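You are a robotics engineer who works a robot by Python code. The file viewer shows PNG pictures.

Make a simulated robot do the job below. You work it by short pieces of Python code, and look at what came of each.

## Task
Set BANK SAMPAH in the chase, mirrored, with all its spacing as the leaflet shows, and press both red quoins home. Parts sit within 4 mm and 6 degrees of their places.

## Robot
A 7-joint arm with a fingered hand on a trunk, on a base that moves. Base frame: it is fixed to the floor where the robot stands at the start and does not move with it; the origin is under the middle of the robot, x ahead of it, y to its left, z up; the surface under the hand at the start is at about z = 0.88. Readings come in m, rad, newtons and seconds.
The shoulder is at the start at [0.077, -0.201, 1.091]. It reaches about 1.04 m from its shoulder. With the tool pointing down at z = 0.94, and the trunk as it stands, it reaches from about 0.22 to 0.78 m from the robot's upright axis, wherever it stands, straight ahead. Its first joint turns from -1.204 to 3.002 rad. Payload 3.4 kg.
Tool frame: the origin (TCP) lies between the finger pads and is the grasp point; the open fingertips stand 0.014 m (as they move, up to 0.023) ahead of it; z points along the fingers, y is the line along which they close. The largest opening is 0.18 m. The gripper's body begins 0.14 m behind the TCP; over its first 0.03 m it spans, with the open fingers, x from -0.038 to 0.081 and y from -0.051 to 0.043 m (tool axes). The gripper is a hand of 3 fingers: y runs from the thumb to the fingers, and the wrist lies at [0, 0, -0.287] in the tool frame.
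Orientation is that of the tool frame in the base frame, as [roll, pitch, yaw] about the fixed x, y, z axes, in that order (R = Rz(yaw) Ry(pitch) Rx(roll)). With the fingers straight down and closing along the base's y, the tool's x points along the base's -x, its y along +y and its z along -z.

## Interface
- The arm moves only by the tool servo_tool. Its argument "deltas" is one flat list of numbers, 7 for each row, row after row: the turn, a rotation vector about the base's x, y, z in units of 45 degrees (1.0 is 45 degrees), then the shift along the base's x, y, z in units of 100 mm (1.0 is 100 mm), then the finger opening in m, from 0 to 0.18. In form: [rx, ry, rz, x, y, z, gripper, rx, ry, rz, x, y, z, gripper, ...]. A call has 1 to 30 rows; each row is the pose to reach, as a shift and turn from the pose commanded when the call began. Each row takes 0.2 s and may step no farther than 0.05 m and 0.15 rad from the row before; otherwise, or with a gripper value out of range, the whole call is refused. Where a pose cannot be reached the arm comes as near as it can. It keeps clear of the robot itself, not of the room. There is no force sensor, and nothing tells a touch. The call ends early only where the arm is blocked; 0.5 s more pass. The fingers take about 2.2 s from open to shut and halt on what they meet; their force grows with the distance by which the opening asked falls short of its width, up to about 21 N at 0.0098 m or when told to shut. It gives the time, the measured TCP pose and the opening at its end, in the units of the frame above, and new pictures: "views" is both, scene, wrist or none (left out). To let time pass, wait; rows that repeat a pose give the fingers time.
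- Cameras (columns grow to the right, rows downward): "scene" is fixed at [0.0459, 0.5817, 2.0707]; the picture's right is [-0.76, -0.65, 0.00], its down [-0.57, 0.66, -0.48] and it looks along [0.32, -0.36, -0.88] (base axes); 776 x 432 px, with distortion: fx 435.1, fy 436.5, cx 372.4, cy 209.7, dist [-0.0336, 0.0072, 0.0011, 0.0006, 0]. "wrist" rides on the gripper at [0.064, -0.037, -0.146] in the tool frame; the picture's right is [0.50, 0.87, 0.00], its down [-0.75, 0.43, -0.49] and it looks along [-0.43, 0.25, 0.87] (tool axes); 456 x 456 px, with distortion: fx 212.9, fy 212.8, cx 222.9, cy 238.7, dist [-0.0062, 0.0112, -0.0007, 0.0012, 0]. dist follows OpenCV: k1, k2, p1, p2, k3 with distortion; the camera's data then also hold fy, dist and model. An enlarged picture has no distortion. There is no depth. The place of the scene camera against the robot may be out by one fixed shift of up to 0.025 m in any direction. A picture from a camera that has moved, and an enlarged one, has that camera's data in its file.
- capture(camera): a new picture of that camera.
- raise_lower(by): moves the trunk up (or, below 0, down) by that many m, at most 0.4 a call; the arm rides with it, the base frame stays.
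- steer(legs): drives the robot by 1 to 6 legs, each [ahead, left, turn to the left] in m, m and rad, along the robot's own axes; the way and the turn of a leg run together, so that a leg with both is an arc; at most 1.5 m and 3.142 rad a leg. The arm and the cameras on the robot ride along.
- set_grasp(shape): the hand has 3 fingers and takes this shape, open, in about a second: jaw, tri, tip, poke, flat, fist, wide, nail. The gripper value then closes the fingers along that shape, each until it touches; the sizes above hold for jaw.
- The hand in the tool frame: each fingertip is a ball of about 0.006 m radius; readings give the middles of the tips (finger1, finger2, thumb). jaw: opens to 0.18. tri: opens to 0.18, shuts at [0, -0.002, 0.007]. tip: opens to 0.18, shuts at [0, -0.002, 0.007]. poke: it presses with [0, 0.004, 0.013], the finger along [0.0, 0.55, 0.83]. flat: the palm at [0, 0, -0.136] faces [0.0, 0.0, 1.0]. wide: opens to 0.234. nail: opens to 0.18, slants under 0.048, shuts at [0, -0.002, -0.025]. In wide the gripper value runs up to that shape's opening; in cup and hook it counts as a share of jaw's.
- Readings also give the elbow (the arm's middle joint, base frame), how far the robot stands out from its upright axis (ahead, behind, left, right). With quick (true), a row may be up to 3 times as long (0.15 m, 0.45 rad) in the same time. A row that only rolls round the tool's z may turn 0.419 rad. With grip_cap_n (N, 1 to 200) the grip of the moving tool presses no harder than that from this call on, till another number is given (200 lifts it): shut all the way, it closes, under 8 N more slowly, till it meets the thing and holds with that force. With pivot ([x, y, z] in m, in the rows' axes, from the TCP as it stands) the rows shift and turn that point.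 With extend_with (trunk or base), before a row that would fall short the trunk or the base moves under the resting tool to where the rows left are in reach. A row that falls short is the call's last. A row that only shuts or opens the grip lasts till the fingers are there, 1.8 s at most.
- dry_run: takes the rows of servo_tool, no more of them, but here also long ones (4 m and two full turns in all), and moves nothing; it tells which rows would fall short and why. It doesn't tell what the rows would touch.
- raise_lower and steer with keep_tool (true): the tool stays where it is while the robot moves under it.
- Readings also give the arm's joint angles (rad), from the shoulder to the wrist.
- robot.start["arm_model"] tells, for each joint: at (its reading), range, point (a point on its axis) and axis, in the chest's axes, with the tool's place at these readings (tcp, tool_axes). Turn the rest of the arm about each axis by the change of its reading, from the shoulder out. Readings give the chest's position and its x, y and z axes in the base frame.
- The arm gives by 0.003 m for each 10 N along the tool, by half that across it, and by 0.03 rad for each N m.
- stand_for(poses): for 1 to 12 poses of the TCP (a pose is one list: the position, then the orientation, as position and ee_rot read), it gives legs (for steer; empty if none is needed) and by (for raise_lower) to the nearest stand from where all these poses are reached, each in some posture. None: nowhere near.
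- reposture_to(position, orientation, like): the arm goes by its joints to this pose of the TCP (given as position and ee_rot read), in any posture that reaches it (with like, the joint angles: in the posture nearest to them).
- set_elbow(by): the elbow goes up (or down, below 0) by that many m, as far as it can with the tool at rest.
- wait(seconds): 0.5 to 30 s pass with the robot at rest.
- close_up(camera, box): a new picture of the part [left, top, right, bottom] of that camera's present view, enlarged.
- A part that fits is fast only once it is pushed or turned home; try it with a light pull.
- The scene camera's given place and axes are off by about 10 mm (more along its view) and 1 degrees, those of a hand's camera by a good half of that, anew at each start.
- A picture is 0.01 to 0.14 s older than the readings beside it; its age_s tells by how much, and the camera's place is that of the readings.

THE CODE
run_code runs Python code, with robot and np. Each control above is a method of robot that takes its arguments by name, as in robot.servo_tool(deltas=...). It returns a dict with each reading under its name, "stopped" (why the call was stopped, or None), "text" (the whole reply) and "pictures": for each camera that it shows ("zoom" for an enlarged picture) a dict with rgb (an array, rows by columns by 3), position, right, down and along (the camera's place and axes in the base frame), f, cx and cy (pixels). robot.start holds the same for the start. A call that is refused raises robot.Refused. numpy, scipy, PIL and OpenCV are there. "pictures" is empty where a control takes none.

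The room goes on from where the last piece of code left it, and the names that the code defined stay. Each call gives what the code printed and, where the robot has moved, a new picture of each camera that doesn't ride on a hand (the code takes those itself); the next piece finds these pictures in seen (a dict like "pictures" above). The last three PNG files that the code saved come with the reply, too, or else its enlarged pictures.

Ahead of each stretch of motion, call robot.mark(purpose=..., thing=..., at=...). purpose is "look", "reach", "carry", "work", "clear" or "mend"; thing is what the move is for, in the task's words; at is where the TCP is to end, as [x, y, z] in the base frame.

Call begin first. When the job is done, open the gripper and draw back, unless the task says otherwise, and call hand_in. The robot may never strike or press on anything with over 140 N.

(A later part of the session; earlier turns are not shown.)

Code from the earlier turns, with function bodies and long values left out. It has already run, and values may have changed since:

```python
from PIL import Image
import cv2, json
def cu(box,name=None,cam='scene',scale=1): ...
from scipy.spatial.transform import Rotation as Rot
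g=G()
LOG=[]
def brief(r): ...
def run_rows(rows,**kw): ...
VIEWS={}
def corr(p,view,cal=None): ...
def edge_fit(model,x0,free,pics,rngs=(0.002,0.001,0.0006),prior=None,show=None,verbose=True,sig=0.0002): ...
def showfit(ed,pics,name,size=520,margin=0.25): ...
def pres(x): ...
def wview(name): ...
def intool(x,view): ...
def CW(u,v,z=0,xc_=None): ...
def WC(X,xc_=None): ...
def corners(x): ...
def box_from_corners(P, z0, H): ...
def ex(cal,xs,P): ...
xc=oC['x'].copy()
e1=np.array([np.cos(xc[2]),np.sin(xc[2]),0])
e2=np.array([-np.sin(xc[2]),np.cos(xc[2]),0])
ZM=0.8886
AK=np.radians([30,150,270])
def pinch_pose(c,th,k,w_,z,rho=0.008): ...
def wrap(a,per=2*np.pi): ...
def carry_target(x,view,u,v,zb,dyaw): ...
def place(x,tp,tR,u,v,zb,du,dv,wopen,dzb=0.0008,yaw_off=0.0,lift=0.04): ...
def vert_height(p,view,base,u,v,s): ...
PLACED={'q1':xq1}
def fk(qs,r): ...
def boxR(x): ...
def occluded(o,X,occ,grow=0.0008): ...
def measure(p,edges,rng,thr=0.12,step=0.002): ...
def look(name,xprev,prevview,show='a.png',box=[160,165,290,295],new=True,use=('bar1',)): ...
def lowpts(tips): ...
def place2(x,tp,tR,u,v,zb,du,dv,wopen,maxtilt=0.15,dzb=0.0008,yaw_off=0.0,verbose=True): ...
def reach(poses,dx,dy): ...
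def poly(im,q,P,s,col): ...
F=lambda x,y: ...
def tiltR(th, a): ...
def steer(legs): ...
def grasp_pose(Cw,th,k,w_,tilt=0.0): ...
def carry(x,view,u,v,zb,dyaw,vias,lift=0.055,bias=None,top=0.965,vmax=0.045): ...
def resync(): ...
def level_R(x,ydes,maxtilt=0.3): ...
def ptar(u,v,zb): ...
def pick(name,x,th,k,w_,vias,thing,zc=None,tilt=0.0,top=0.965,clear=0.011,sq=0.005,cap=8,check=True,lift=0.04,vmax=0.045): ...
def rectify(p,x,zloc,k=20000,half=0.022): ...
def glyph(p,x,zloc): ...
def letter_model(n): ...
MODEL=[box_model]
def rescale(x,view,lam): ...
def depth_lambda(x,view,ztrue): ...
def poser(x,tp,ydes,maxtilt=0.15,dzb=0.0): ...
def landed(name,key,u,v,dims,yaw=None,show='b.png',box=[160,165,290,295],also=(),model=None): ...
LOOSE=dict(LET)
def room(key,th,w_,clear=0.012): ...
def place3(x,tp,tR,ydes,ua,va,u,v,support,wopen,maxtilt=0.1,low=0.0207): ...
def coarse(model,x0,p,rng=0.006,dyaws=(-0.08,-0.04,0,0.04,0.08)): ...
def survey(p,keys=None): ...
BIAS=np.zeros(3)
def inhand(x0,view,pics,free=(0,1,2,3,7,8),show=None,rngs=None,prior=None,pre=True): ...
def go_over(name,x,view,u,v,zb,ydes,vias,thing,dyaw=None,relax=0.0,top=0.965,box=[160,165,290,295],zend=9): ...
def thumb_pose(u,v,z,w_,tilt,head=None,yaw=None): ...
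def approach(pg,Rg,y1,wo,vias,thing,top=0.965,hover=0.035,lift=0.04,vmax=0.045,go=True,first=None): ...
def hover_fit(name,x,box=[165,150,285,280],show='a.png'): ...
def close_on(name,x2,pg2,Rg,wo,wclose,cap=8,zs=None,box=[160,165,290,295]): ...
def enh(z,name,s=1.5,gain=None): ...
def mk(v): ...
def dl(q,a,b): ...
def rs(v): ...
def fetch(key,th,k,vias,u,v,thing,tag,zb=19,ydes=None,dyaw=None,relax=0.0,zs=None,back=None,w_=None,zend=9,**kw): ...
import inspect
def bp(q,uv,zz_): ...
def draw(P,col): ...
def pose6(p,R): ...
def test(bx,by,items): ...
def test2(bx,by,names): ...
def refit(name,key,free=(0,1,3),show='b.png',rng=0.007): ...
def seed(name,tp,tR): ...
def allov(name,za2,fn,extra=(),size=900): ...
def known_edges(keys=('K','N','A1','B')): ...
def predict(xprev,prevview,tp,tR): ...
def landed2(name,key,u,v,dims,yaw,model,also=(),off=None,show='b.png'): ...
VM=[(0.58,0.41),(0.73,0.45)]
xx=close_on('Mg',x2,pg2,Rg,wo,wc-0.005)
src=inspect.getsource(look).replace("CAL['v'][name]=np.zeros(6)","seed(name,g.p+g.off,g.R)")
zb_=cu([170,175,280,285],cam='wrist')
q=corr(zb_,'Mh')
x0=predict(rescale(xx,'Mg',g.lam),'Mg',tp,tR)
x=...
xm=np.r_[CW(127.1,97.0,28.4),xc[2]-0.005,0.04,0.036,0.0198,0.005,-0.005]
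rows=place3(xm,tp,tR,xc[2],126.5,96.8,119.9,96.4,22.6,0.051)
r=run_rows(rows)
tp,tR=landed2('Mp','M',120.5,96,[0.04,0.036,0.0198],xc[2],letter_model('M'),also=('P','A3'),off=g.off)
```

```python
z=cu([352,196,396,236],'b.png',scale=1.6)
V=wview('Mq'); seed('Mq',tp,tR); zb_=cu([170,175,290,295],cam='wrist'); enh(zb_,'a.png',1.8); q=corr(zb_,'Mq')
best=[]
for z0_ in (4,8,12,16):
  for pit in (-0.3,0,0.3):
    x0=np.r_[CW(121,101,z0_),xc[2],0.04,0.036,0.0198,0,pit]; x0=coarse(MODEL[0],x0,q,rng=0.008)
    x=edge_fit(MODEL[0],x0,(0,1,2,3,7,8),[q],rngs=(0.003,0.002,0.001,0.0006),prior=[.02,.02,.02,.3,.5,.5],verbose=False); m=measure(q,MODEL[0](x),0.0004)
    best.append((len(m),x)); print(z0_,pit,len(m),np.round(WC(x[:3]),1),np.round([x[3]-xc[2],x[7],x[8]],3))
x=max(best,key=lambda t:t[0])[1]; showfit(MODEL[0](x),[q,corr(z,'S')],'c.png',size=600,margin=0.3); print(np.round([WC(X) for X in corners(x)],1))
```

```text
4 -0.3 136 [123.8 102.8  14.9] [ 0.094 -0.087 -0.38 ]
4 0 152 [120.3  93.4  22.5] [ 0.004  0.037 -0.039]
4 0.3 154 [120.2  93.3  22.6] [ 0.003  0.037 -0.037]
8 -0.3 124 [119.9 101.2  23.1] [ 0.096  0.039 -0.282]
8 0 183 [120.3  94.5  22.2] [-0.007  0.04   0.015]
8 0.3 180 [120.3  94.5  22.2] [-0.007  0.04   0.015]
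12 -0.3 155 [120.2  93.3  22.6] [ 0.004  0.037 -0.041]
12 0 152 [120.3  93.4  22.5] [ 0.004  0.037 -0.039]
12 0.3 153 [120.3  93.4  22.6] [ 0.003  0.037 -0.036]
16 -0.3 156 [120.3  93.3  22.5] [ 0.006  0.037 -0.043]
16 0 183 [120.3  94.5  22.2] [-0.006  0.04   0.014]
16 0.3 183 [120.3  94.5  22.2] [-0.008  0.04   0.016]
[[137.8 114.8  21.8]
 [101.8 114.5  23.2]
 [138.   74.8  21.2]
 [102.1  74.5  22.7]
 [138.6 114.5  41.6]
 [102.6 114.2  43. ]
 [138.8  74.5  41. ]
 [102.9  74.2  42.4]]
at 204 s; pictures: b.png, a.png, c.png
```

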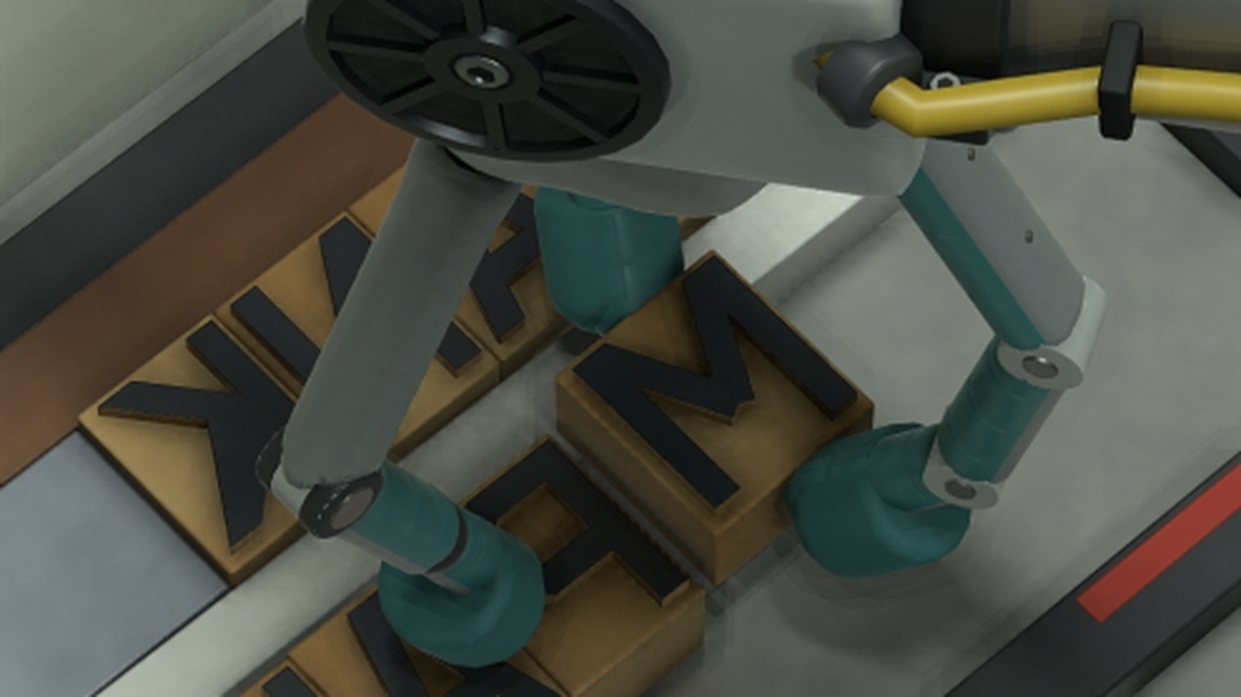

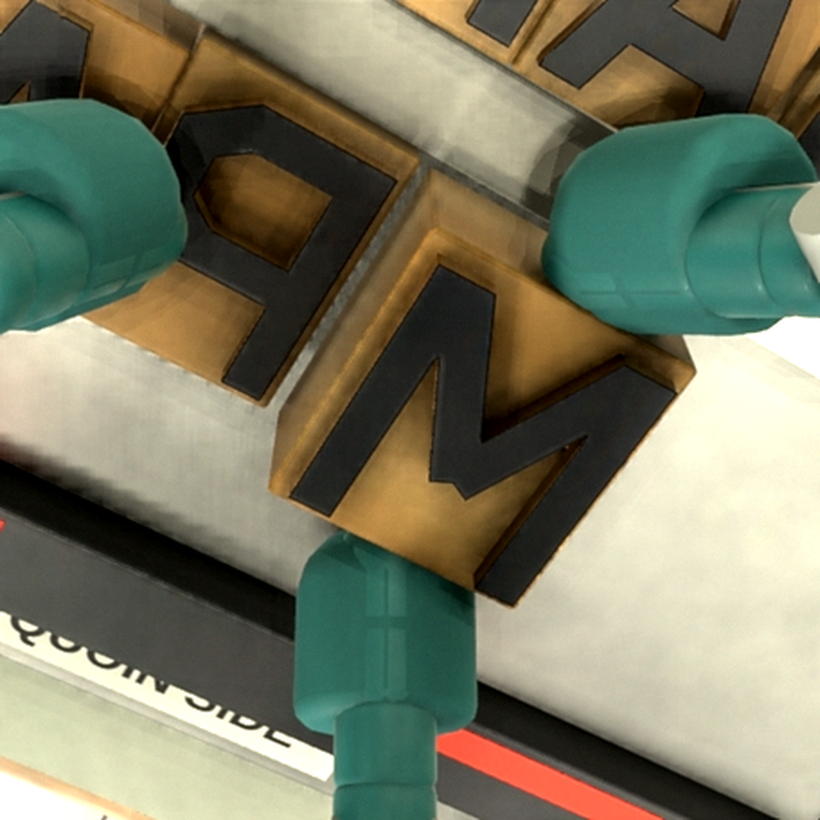

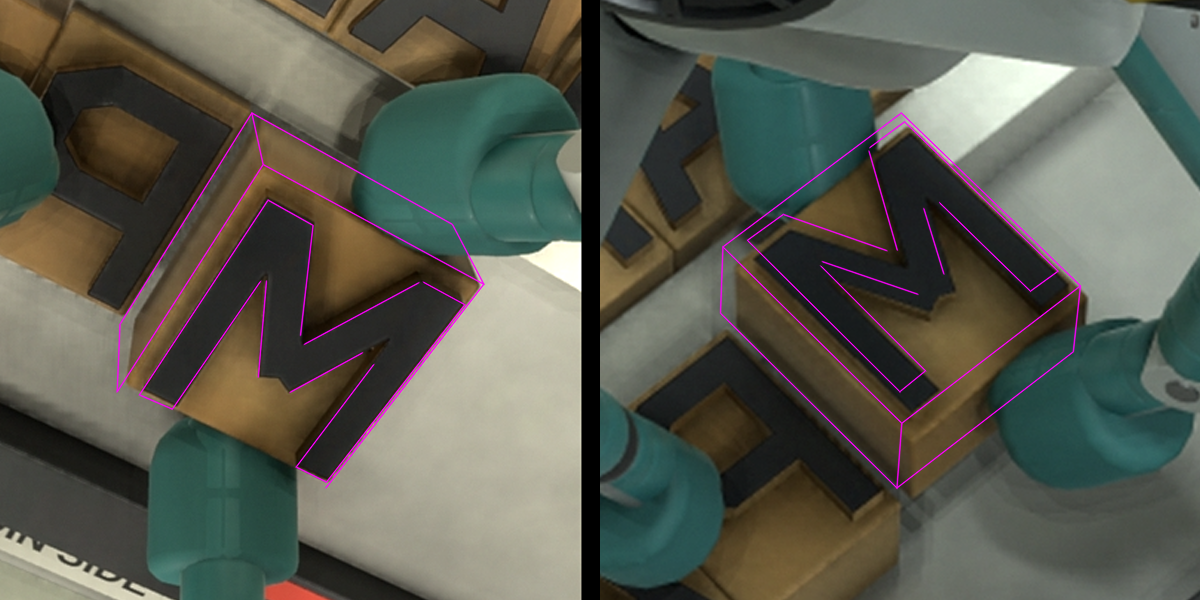

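```python
print(LOG[-1])
a=VIEWS['Mh']['rgb']; b_=VIEWS['Mq']['rgb']; c_=VIEWS['Mg']['rgb']
im=np.hstack([cv2.resize(np.clip(i_[150:330,130:330]*1.3,0,255).astype(np.uint8),None,fx=3,fy=3,interpolation=cv2.INTER_CUBIC) for i_ in (c_,a,b_)])
for y_ in range(0,540,60): im[y_,::4]=(255,0,255)
for x_ in range(0,1800,60): im[::4,x_]=(255,0,255)
Image.fromarray(im).save('a.png')
print(robot.dry_run(deltas=[0,0,0,0,0,0,float(g.grip)])['text'],g.grip)
```

```text
time_s: 204.5
position: [0.4067, 0.1202, 0.9406]
ee_rot: [3.136, 0.009, -0.136]
grip_width: 0.0498
shape: tip
fingertips: [[0.0246, 0.0157, 0.0068], [-0.0239, 0.0158, 0.0058], [-0.0003, -0.0323, 0.0082]]
joint angles: [1.232, 1.831, -1.243, 2.299, 1.607, -1.487, 2.194]
elbow: [0.0495, 0.0505, 1.2651]
joints allow a turn about the tool's z of: [0.698, -5.061]
trunk travel left (down, up): [-0.336, 0.207]
robot x, y, heading: [0.0764, 0.6273, 0.009]
stands out: [0.424, 0.276, 0.26, 0.661]
chest position: [0.0887, 0.6237, 1.228]
chest axes: [[0.9989, 0.0047, -0.0465], [-0.0044, 1.0, 0.0062], [0.0465, -0.006, 0.9989]]
every row is in reach
fingertips at the last pose, as now bent (base frame): [[0.428, 0.101, 0.934], [0.38, 0.108, 0.934], [0.41, 0.152, 0.931]] 0.051
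at 204 s; pictures: scene, a.png
```

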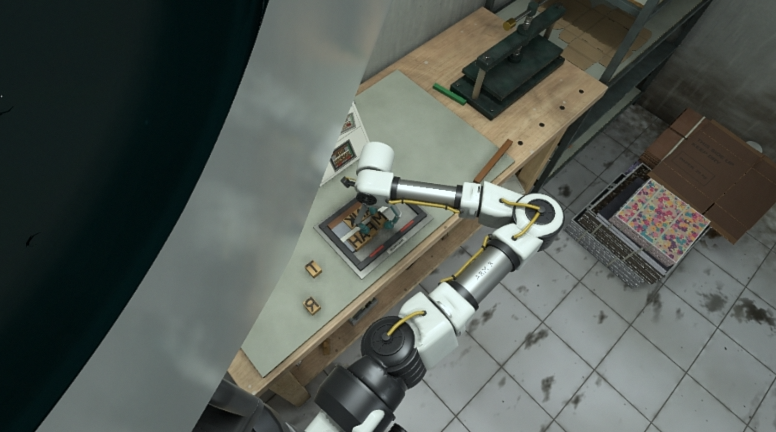

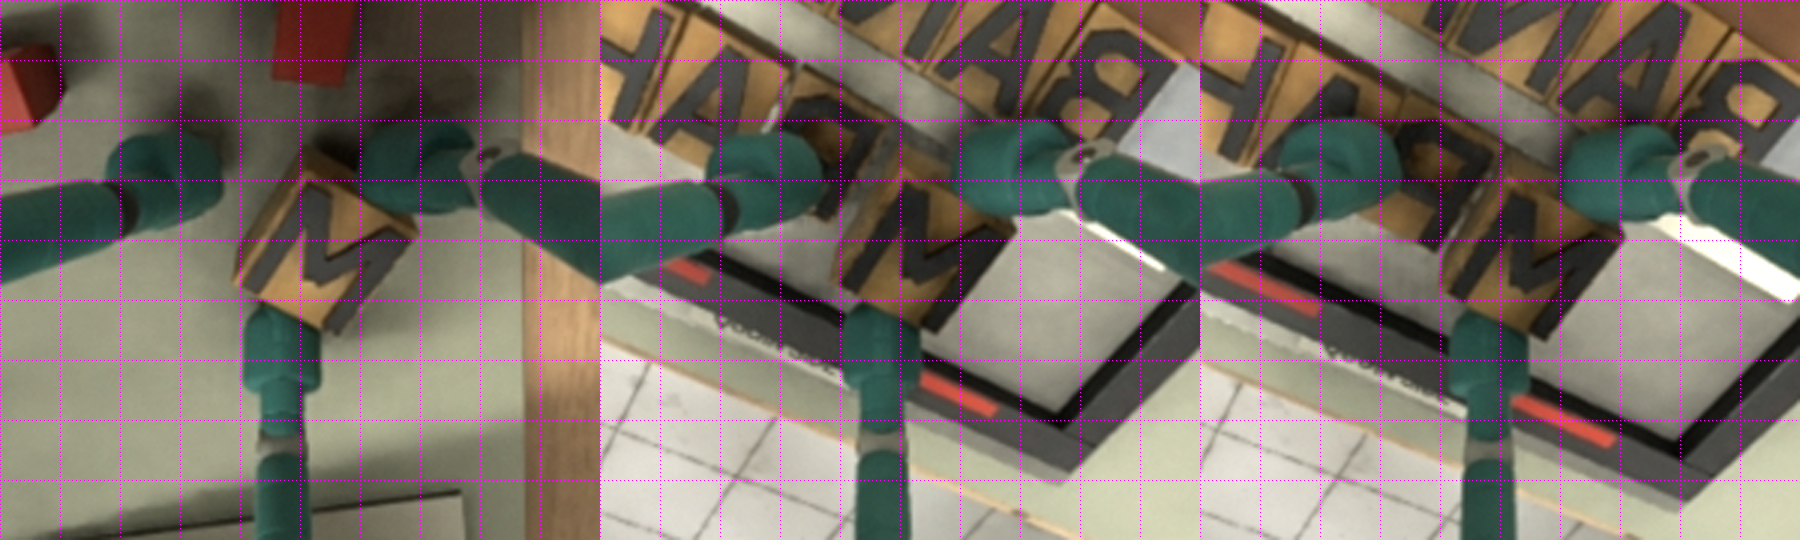

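```python
x0=np.r_[CW(122.6,96.6,17),xc[2],0.04,0.036,0.0198,0,0]
x=edge_fit(MODEL[0],x0,(0,1,2,3,7,8),[q,corr(z,'S')],rngs=(0.0015,0.001,0.0006),prior=[.02,.02,.02,.3,.5,.5]); print(np.round(WC(x[:3]),1),np.round([x[3]-xc[2],x[7],x[8]],3)); print(np.round([WC(X) for X in corners(x)[:4]],1))
showfit(MODEL[0](x),[q,corr(z,'S')],'c.png',size=600,margin=0.3)
```

```text
n [189, 194] med|r| mm 0.19 x [ 0.4045  0.1039  0.9144 -0.1348  0.04    0.036   0.0198 -0.0137 -0.0081]
[122.1  95.6  18. ] [-0.    -0.014 -0.008]
[[140.3 115.5  18.1]
 [104.3 115.5  17.6]
 [140.3  75.5  18.4]
 [104.3  75.5  17.9]]
at 204 s; pictures: c.png
```

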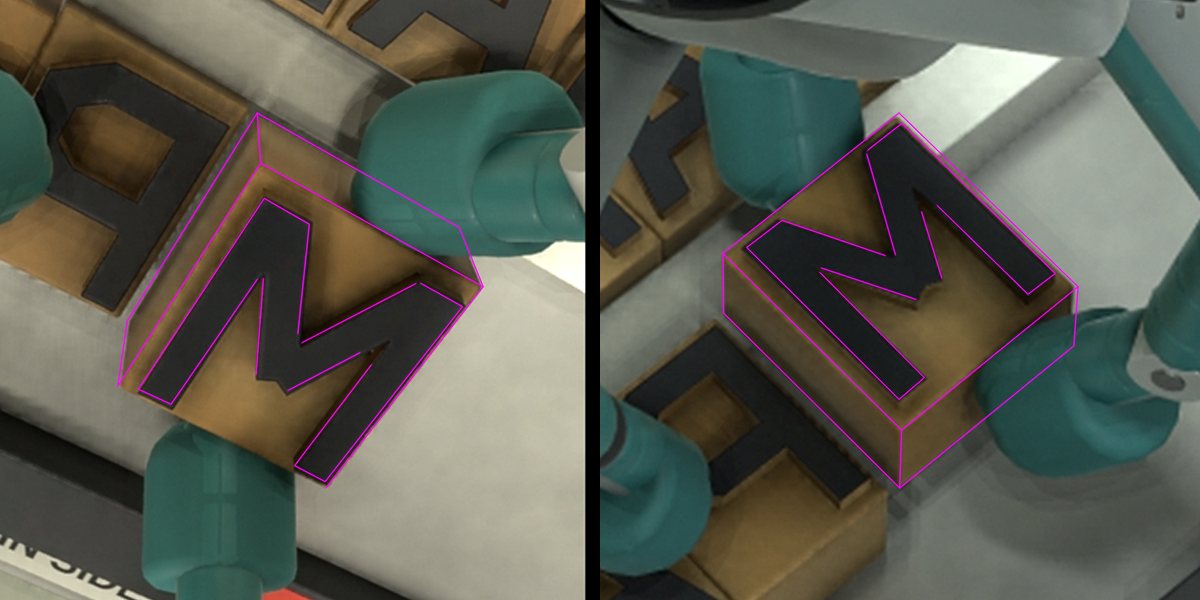

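```python
p_=g.p+e2*0.0013-e1*0.0007+[0,0,-0.0004]
r=run_rows([(p_,g.R,g.grip),(p_,g.R,0.060),(p_,g.R,0.060)]); brief(r)
tp,tR=landed2('Mp2','M',121,96,[0.04,0.036,0.0198],xc[2],letter_model('M'),also=('P',),off=np.array([0.0015,-0.002,-0.0004]))
```

```text
t 205.8 pos [0.4062, 0.1227, 0.9396] rot [3.134, 0.01, -0.136] w 0.0583 stop None
 tips [[0.0314, 0.0178, 0.0078], [-0.0313, 0.0178, 0.0068], [0.0005, -0.0354, 0.0075]] q [1.23, 1.831, -1.243, 2.304, 1.606, -1.485, 2.199] base [0.0764, 0.6273, 0.009] elbow [0.0495, 0.0505, 1.2651]
Mp2 n 346 med 0.14 [ 0.0018 -0.0018  0.      0.005   0.0003  0.0002] tcp [0.4075 0.1201 0.9392] -cmd [ 0.0018 -0.0018 -0.0003] [ 0.0009  0.0003 -0.0015]
n [183] med|r| mm 0.16 x [ 0.4021  0.0987  0.8964 -0.0269  0.04    0.036   0.0198]
M at [127.63  97.36   0.  ] yaw err 0.108 []
n [149] med|r| mm 0.21 x [ 0.4098  0.1379  0.8964 -0.1425  0.04    0.03    0.0198]
P at [87.74 94.92  0.  ] yaw err -0.008 []
at 206 s; pictures: scene, b.png, a.png
```

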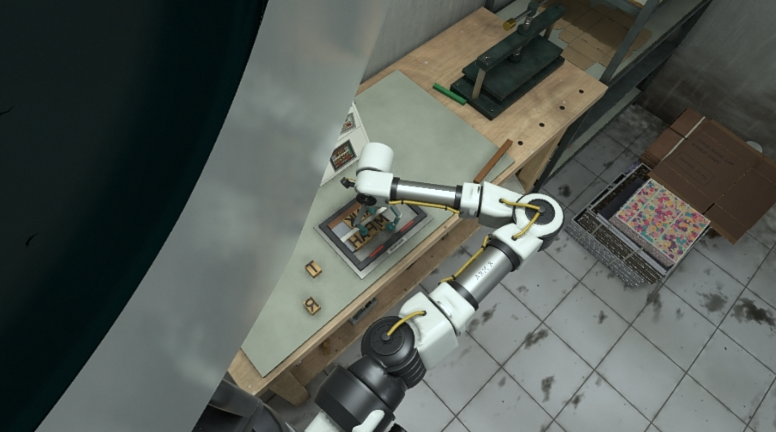

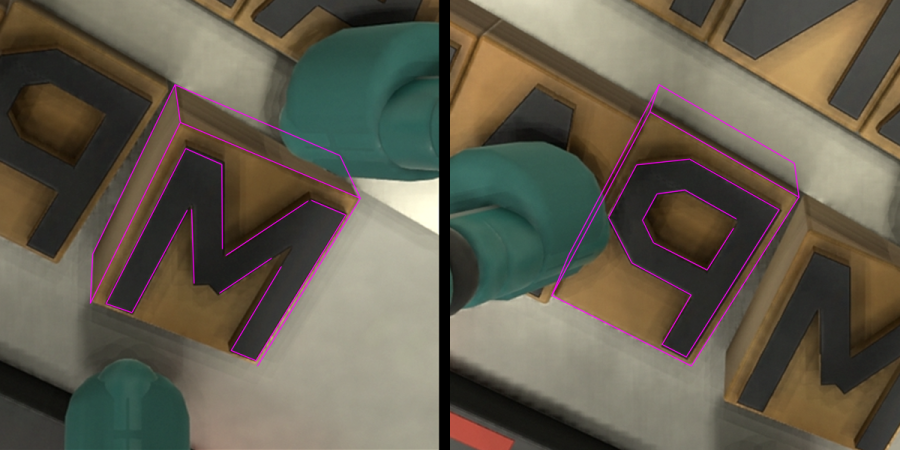

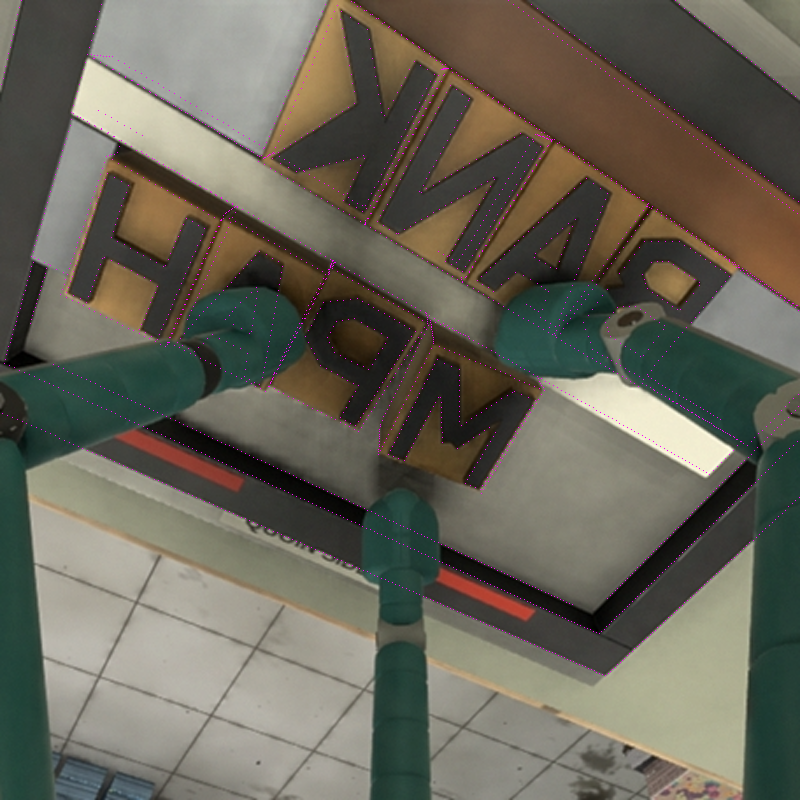

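```python
x=LOOSE['A2']; MODEL[0]=letter_model('A2'); th=x[3]-np.pi/2; print(room('A2',th,0.04))
pg,Rg,wc=grasp_pose([x[0],x[1],x[2]+x[6]-0.0045],th,1,0.04); wo=2*((0.04+2*0.011)/np.sqrt(3)-0.006); print(pg,wc,wo)
BIAS[:]=0
xx=pick('A2g',x,th,1,0.04,[(0.53,0.36)],'letter A',zc=x[2]+x[6]-0.0045,top=0.97,lift=0.03)
if xx is not None:
    g.lam=depth_lambda(xx,'A2g',ZM); print('lam',g.lam,xx)
```

```text
[(0.069, 'Q2'), (0.084, 'S'), (0.035, 'Q2')]
[0.6606 0.5252 0.9149] 0.0440029761113937 0.0595914333795136
would fall short: row 3, 4 (row 3: joint 3, 7 at its end (1 is at the shoulder); short by 0.096 m and 2.129 rad; another posture of the arm reaches the last pose; with extend_with the robot looks for a place from which the rows are in reach)
fingertips at the last pose, as now bent (base frame): [[0.625, 0.525, 0.907], [0.678, 0.556, 0.908], [0.679, 0.494, 0.907]]
at 206 s; pictures: scene
```

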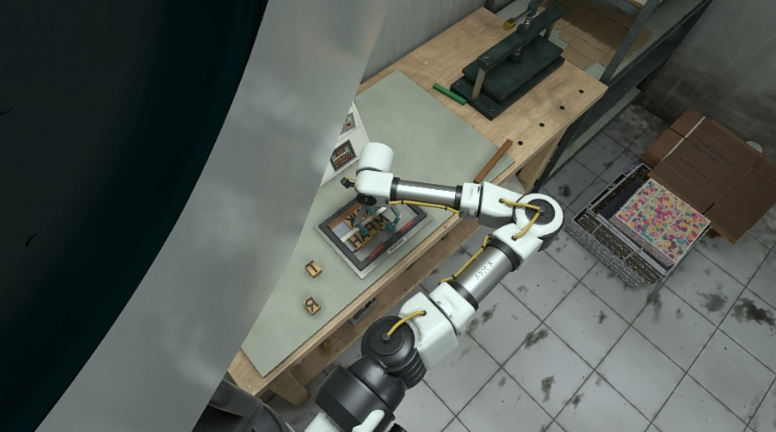

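```python
def to_deltas(rows,p0,R0):
    out=[]; prev=np.zeros(3)
    for p,R,gr in rows:
        rv=Rot.from_matrix(R@R0.T).as_rotvec(); a=np.linalg.norm(rv)
        if a>1e-6:
            alt=rv/a*(a-2*np.pi)
            if np.linalg.norm(alt-prev)<np.linalg.norm(rv-prev): rv=alt
        prev=rv; out+=list(map(float,rv/(np.pi/4)))+list(map(float,(np.array(p)-p0)/0.1))+[float(gr)]
    return out
approach(pg,Rg,th+AK[1],wo,[(0.53,0.36)],'letter A',top=0.97,hover=0.03,lift=0.03,go=False)
```

```text
every row is in reach
fingertips at the last pose, as now bent (base frame): [[0.625, 0.525, 0.907], [0.678, 0.556, 0.908], [0.679, 0.494, 0.907]]
at 206 s; pictures: scene
```

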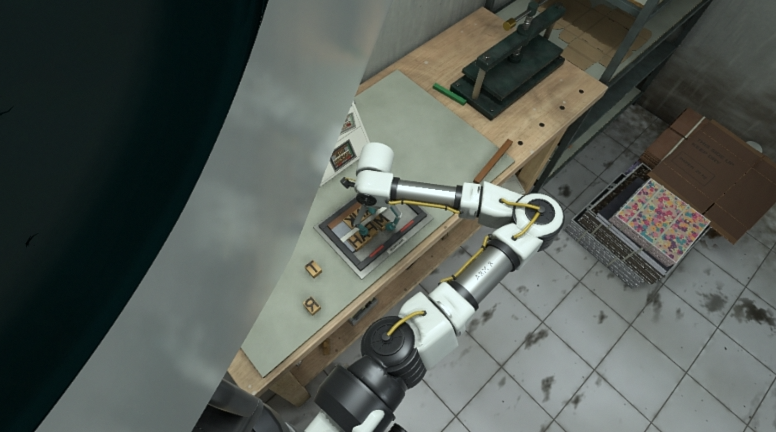

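```python
xx=pick('A2g',x,th,1,0.04,[(0.53,0.36)],'letter A',zc=x[2]+x[6]-0.0045,top=0.97,lift=0.03)
if xx is not None:
    g.lam=depth_lambda(xx,'A2g',ZM); print('lam',g.lam,xx)
    zs=cu([318,172,408,242],'b.png',scale=1.5); survey(corr(zs,'S'),keys=['H','A3','P','M'])
```

```text
t 215.1 pos [0.6606, 0.5252, 0.9156] rot [3.138, 0.001, -2.614] w 0.0395 stop None
 tips [[0.0241, 0.0136, 0.0072], [-0.0146, 0.0083, 0.0062], [0.0004, -0.0276, 0.0064]] q [1.372, 0.607, -1.326, 1.827, 1.4, -1.719, -0.911] base [0.0764, 0.6273, 0.009] elbow [0.4343, 0.2389, 1.1549]
n [150] med|r| mm 0.07 x [ 0.6564  0.5149  0.8877  2.5998  0.04    0.03    0.0198 -0.0037  0.0092]
seat [ 0.0082 -0.0052  0.0177] shift [ 0.0027  0.0019 -0.0009 -0.0232]
lam 0.9942613131210607 [ 0.6564  0.5149  0.8877  2.5998  0.04    0.03    0.0198 -0.0037  0.0092]
H [28. 98.] 0.004 | A3 [57.3 97.3] -0.018 | P [87.4 95.2] 0.000 | M [127.1  97.3] 0.105 |
at 215 s; pictures: scene, a.png, b.png
```

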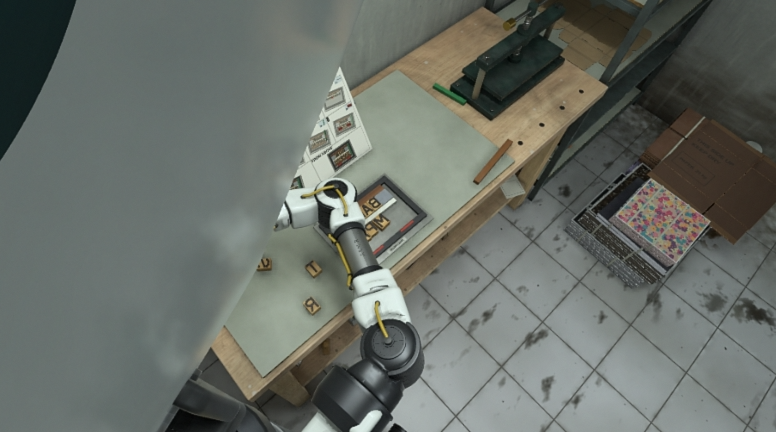

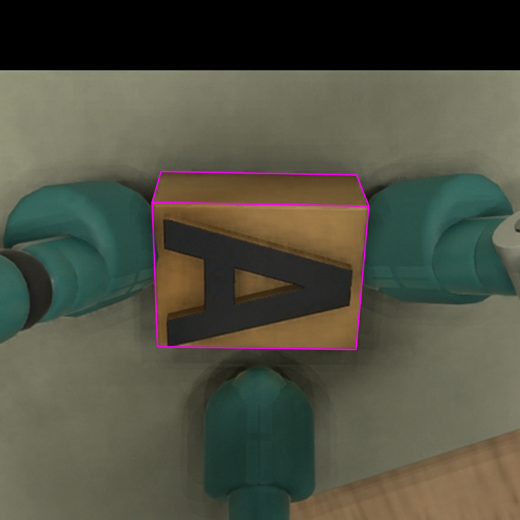

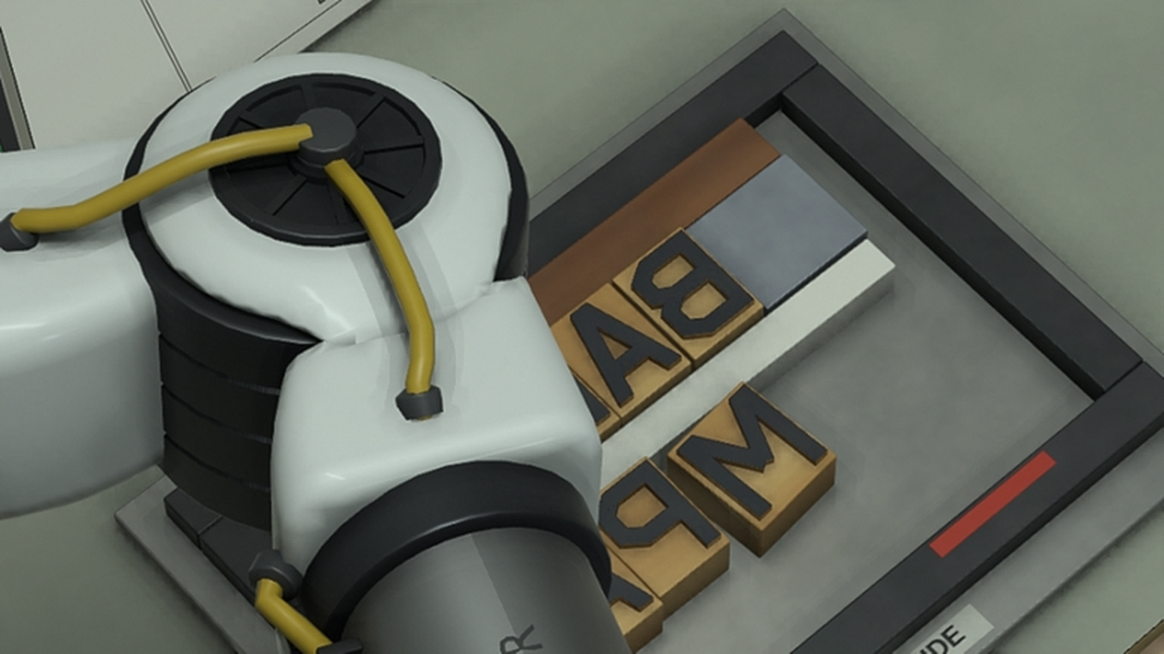

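```python
g.xx=xx; LOOSE.pop('A2'); g.off=np.array([0.0015,-0.002,-0.0006])
xh,tp,tR=go_over('A2h',xx,'A2g',166,98,28,xc[2],[(0.53,0.33)],'letter A',dyaw=-2.73,relax=-0.015,top=0.972,zend=16)
```

```text
t 220.9 pos [0.3931, 0.0489, 0.951] rot [3.136, 0.004, 0.925] w 0.0402 stop None
 tips [[0.0239, 0.0146, 0.0065], [-0.0172, 0.0093, 0.0056], [-0.0001, -0.0274, 0.0068]] q [1.274, 1.902, -1.267, 2.161, 1.635, -1.489, 0.927] base [0.0764, 0.6273, 0.009] elbow [0.0251, 0.0544, 1.2671]
A2h n 269 med 0.12 [ 0.0026 -0.0008 -0.0006 -0.     -0.0027 -0.0004] tcp [0.3943 0.0482 0.951 ] -cmd [-0.001  -0.0025 -0.    ] [-0.0051 -0.0036  0.0021]
n [131] med|r| mm 0.07 x [ 0.3958  0.0578  0.9238 -0.1313  0.04    0.03    0.0198  0.0201  0.0084]
held at [168.957   98.0584  27.4636] yaw err 0.0033395967375662305 seat [ 0.0086 -0.0047  0.0172] was [ 0.0082 -0.0052  0.0177]
[[183.8, 118.1, 27.3], [153.8, 118.2, 27.9], [183.7, 78.1, 27.0], [153.7, 78.2, 27.6]]
rescaled [168.5725  98.0745  28.3994]
at 221 s; pictures: scene, a.png
```

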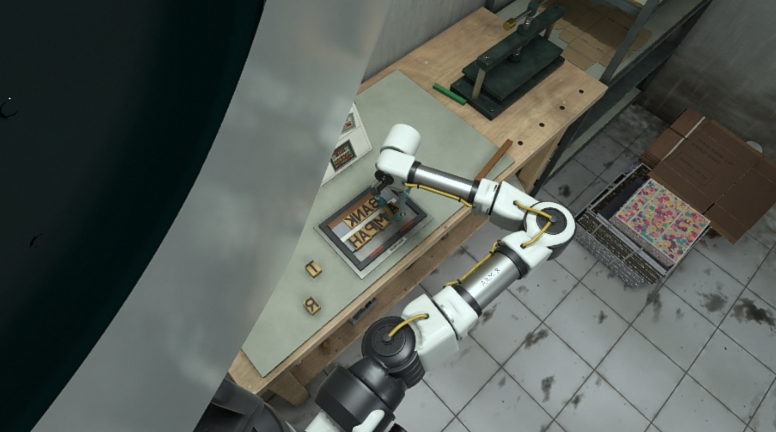

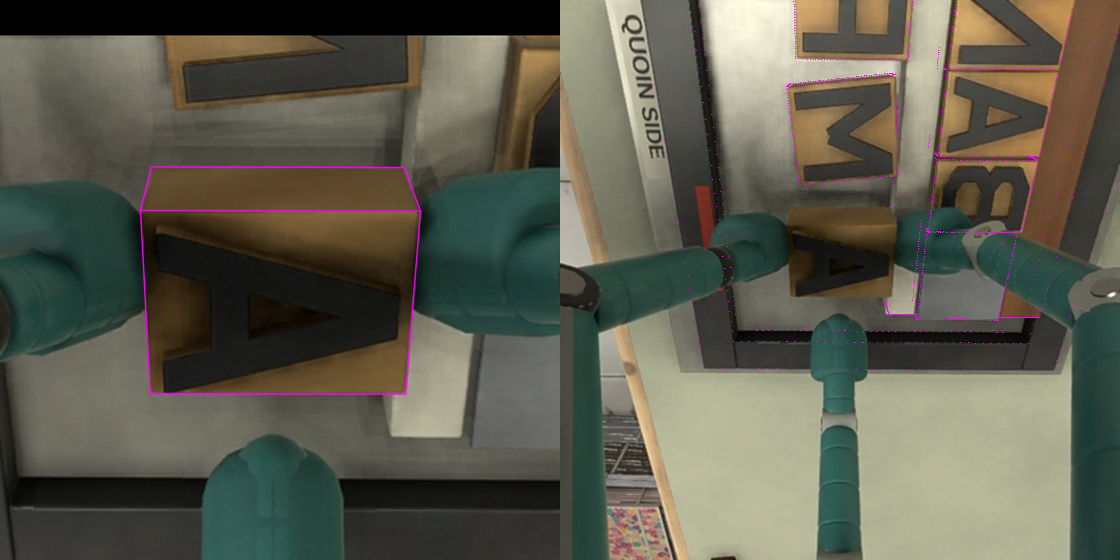

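```python
xm=(xh+g.raw)/2
rows=place3(xm,tp,tR,xc[2],166.5,97,152.9,96.3,22.3,0.057)
f=poser(xm,tp,xc[2],0.1); zb=WC(xm[:3])[2]+(rows[-1][0][2]-f(150,96,WC(xm[:3])[2])[0][2])*1000
rows=rows[:2]+[f(165,96.8,zb+0.3),f(161,96.6,zb),f(157,96.4,zb),f(154,96.3,zb)]+rows[4:]
robot.mark(purpose='carry',thing='letter A',at=list(map(float,rows[-1][0])))
r=run_rows(rows); brief(r)
g.off=tp-VIEWS['A2h']['cmd'][0]
tp,tR=landed2('A2p','A2',153.5,96,[0.04,0.03,0.0198],xc[2],letter_model('A2'),also=(),off=g.off)
PLACED['M']=np.r_[CW(121,96.5,0),xc[2],0.04,0.036,0.0198]; PLACED['M']=refit('A2p','M',show='c.png')
```

```text
release height 16.1
t 223.9 pos [0.3991, 0.0647, 0.9387] rot [3.118, 0.012, 0.914] w 0.0561 stop None
 tips [[0.0314, 0.017, 0.0087], [-0.0305, 0.017, 0.0065], [0.0006, -0.0348, 0.008]] q [1.251, 1.885, -1.281, 2.208, 1.592, -1.457, 1.002] base [0.0764, 0.6273, 0.009] elbow [0.0304, 0.0583, 1.2672]
A2p n 246 med 0.15 [-0.0011 -0.0014 -0.0031  0.0013  0.0004 -0.0004] tcp [0.3988 0.0676 0.9419] -cmd [-0.0002  0.0011  0.0026] [-0.0016 -0.0038 -0.0033]
n [109] med|r| mm 0.13 x [ 0.3964  0.0736  0.8964 -0.1609  0.04    0.03    0.0198]
A2 at [153.28  99.6    0.  ] yaw err -0.026 []
n [148] med|r| mm 0.29 x [ 0.4022  0.1079  0.8964 -0.1235  0.04    0.036   0.0198]
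M at [118.5   98.45   0.  ] yaw err 0.011 []
at 224 s; pictures: scene, b.png, a.png, c.png
```

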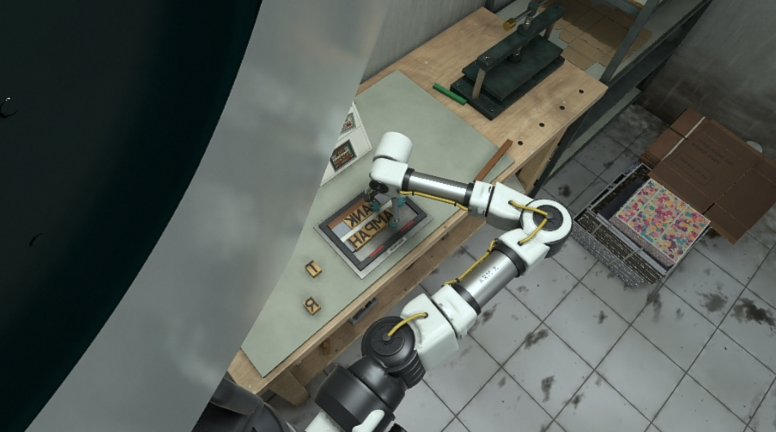

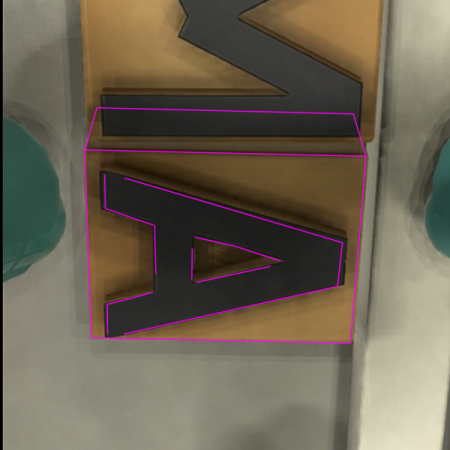

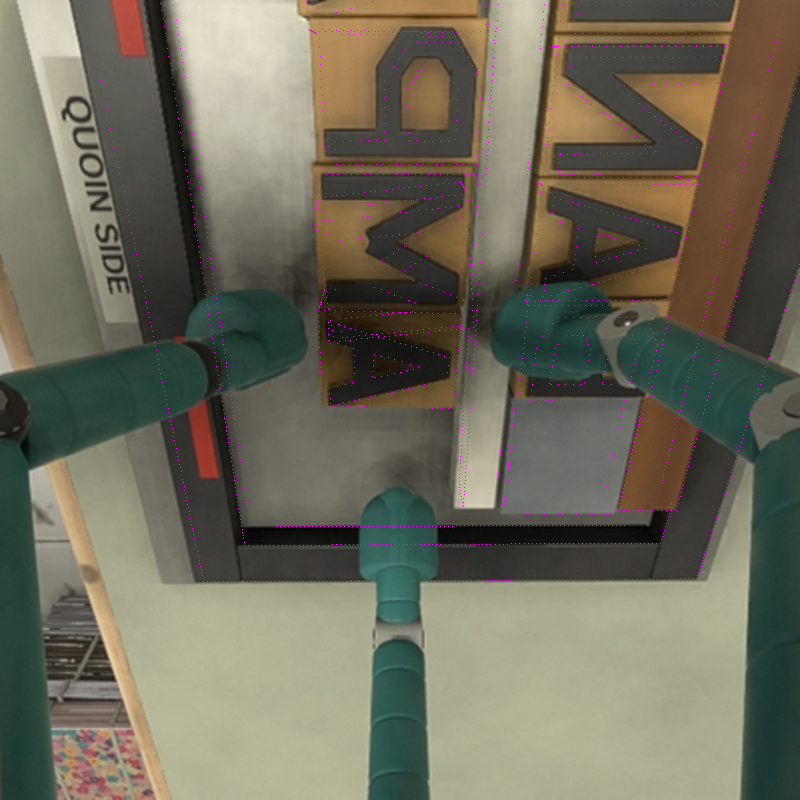

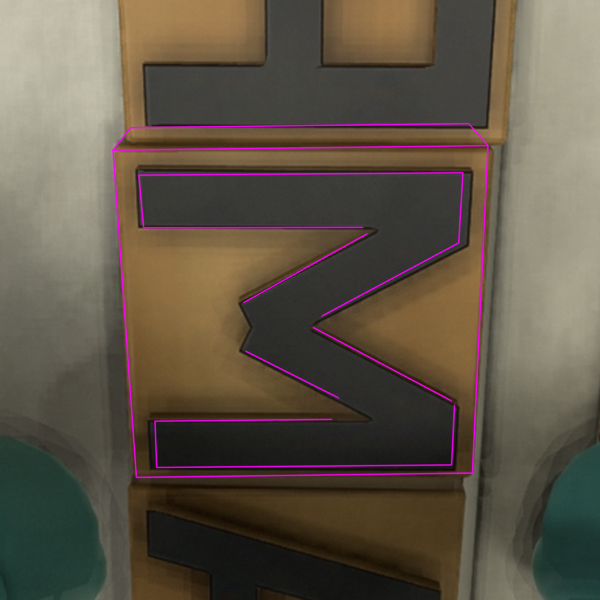

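```python
x=LOOSE['S']; MODEL[0]=letter_model('S'); th=x[3]-np.pi/2; print(room('S',th,0.04))
xx=pick('Sg',x,th,1,0.04,[(0.50,0.27)],'letter S',zc=x[2]+x[6]-0.0045,top=0.968,lift=0.03)
if xx is not None:
    g.lam=depth_lambda(xx,'Sg',ZM); print('lam',g.lam,xx)
    zs=cu([318,172,408,242],'b.png',scale=1.5)
```

```text
[(0.126, 'T'), (0.131, 'Q2'), (0.064, 'T')]
t 229.1 pos [0.5798, 0.4039, 0.9159] rot [-3.142, 0.001, 1.835] w 0.0398 stop None
 tips [[0.0232, 0.0148, 0.007], [-0.0163, 0.0088, 0.005], [-0.0003, -0.0282, 0.0066]] q [1.311, 0.979, -1.267, 2.152, 1.45, -1.705, 0.876] base [0.0764, 0.6273, 0.009] elbow [0.3418, 0.1258, 1.1629]
n [159] med|r| mm 0.10 x [ 0.5713  0.4109  0.8885  0.7247  0.04    0.03    0.0198 -0.0279 -0.0138]
seat [ 0.01   -0.0061  0.0166] shift [ 0.0017 -0.0034 -0.0001 -0.0634]
lam 1.0012216528720594 [ 0.5713  0.4109  0.8885  0.7247  0.04    0.03    0.0198 -0.0279 -0.0138]
at 229 s; pictures: scene, a.png, b.png
```

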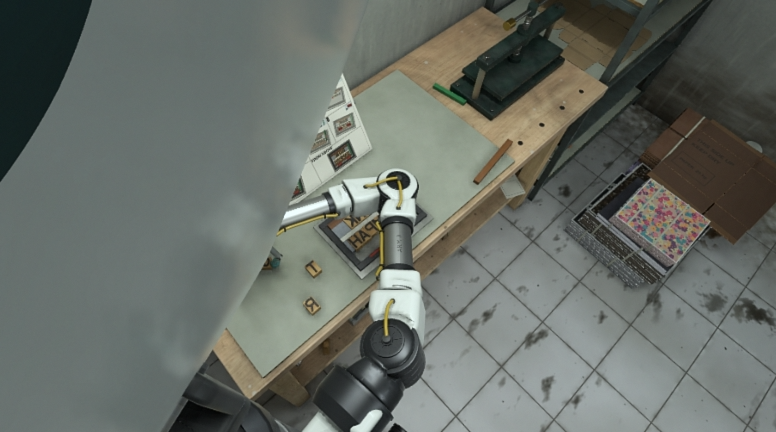

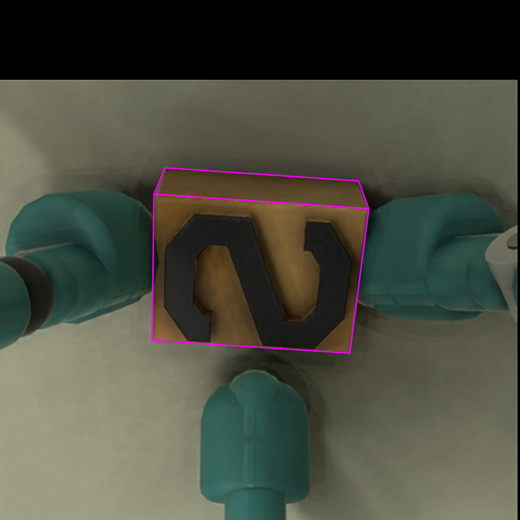

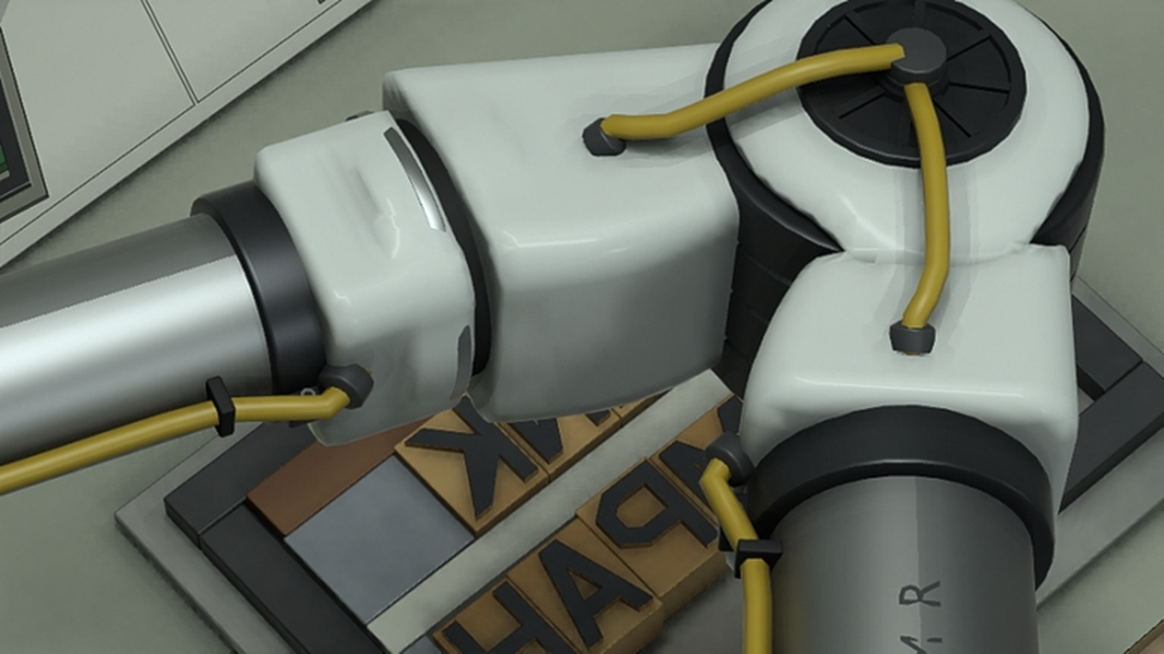

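```python
PLACED['M']=np.r_[CW(120.5,96.2,0),xc[2],0.04,0.036,0.0198]; PLACED['A2']=np.r_[CW(155,97.3,0),xc[2]-0.02,0.04,0.03,0.0198]
src=open('look2.py').read().replace("ed=chase_model(xc)\n","ed=known_edges(g.known)\n"); open('look3.py','w').write(src); exec(compile(src,'look3.py','exec'))
g.known=('N','A1','B','P'); g.off=np.array([-0.0003,-0.002,-0.0003])
g.xx=xx; LOOSE.pop('S')
xh,tp,tR=go_over('Sh',xx,'Sg',189,98,28,xc[2],[(0.50,0.27)],'letter S',relax=-0.03,top=0.972,zend=14)
for k_ in ('M','A2'): PLACED[k_]=refit('Sh',k_,show={'M':'b.png','A2':'c.png'}[k_],rng=0.004)
```

```text
t 233.1 pos [0.3924, 0.0261, 0.9499] rot [3.138, 0.005, 0.945] w 0.0405 stop None
 tips [[0.0232, 0.0148, 0.007], [-0.0143, 0.0089, 0.0052], [-0.0002, -0.0271, 0.0071]] q [1.26, 1.899, -1.267, 2.096, 1.637, -1.485, 0.843] base [0.0764, 0.6273, 0.008] elbow [0.0256, 0.0548, 1.2669]
Sh n 736 med 0.34 [ 0.0016 -0.0013 -0.0008 -0.0013  0.0008 -0.0004] tcp [0.3937 0.0254 0.95  ] -cmd [ 0.0014 -0.001  -0.001 ] [-0.0092 -0.0009 -0.0002]
n [156] med|r| mm 0.08 x [ 0.3948  0.0373  0.9232 -0.132   0.04    0.03    0.0198 -0.038   0.0051]
held at [189.4555  96.3053  26.8321] yaw err 0.0025999336360129632 seat [ 0.0104 -0.0062  0.0168] was [ 0.01   -0.0061  0.0166]
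[[204.9, 116.3, 27.5], [174.9, 116.4, 26.4], [204.8, 76.3, 27.3], [174.8, 76.4, 26.2]]
rescaled [189.5354  96.301   26.6338]
n [158] med|r| mm 0.15 x [ 0.4042  0.1058  0.8964 -0.1409  0.04    0.036   0.0198]
M at [120.25  96.17   0.  ] yaw err -0.006 []
n [134] med|r| mm 0.08 x [ 0.3985  0.0723  0.8964 -0.1567  0.04    0.03    0.0198]
A2 at [154.31  97.31   0.  ] yaw err -0.022 []
at 233 s; pictures: scene, a.png, b.png, c.png
```

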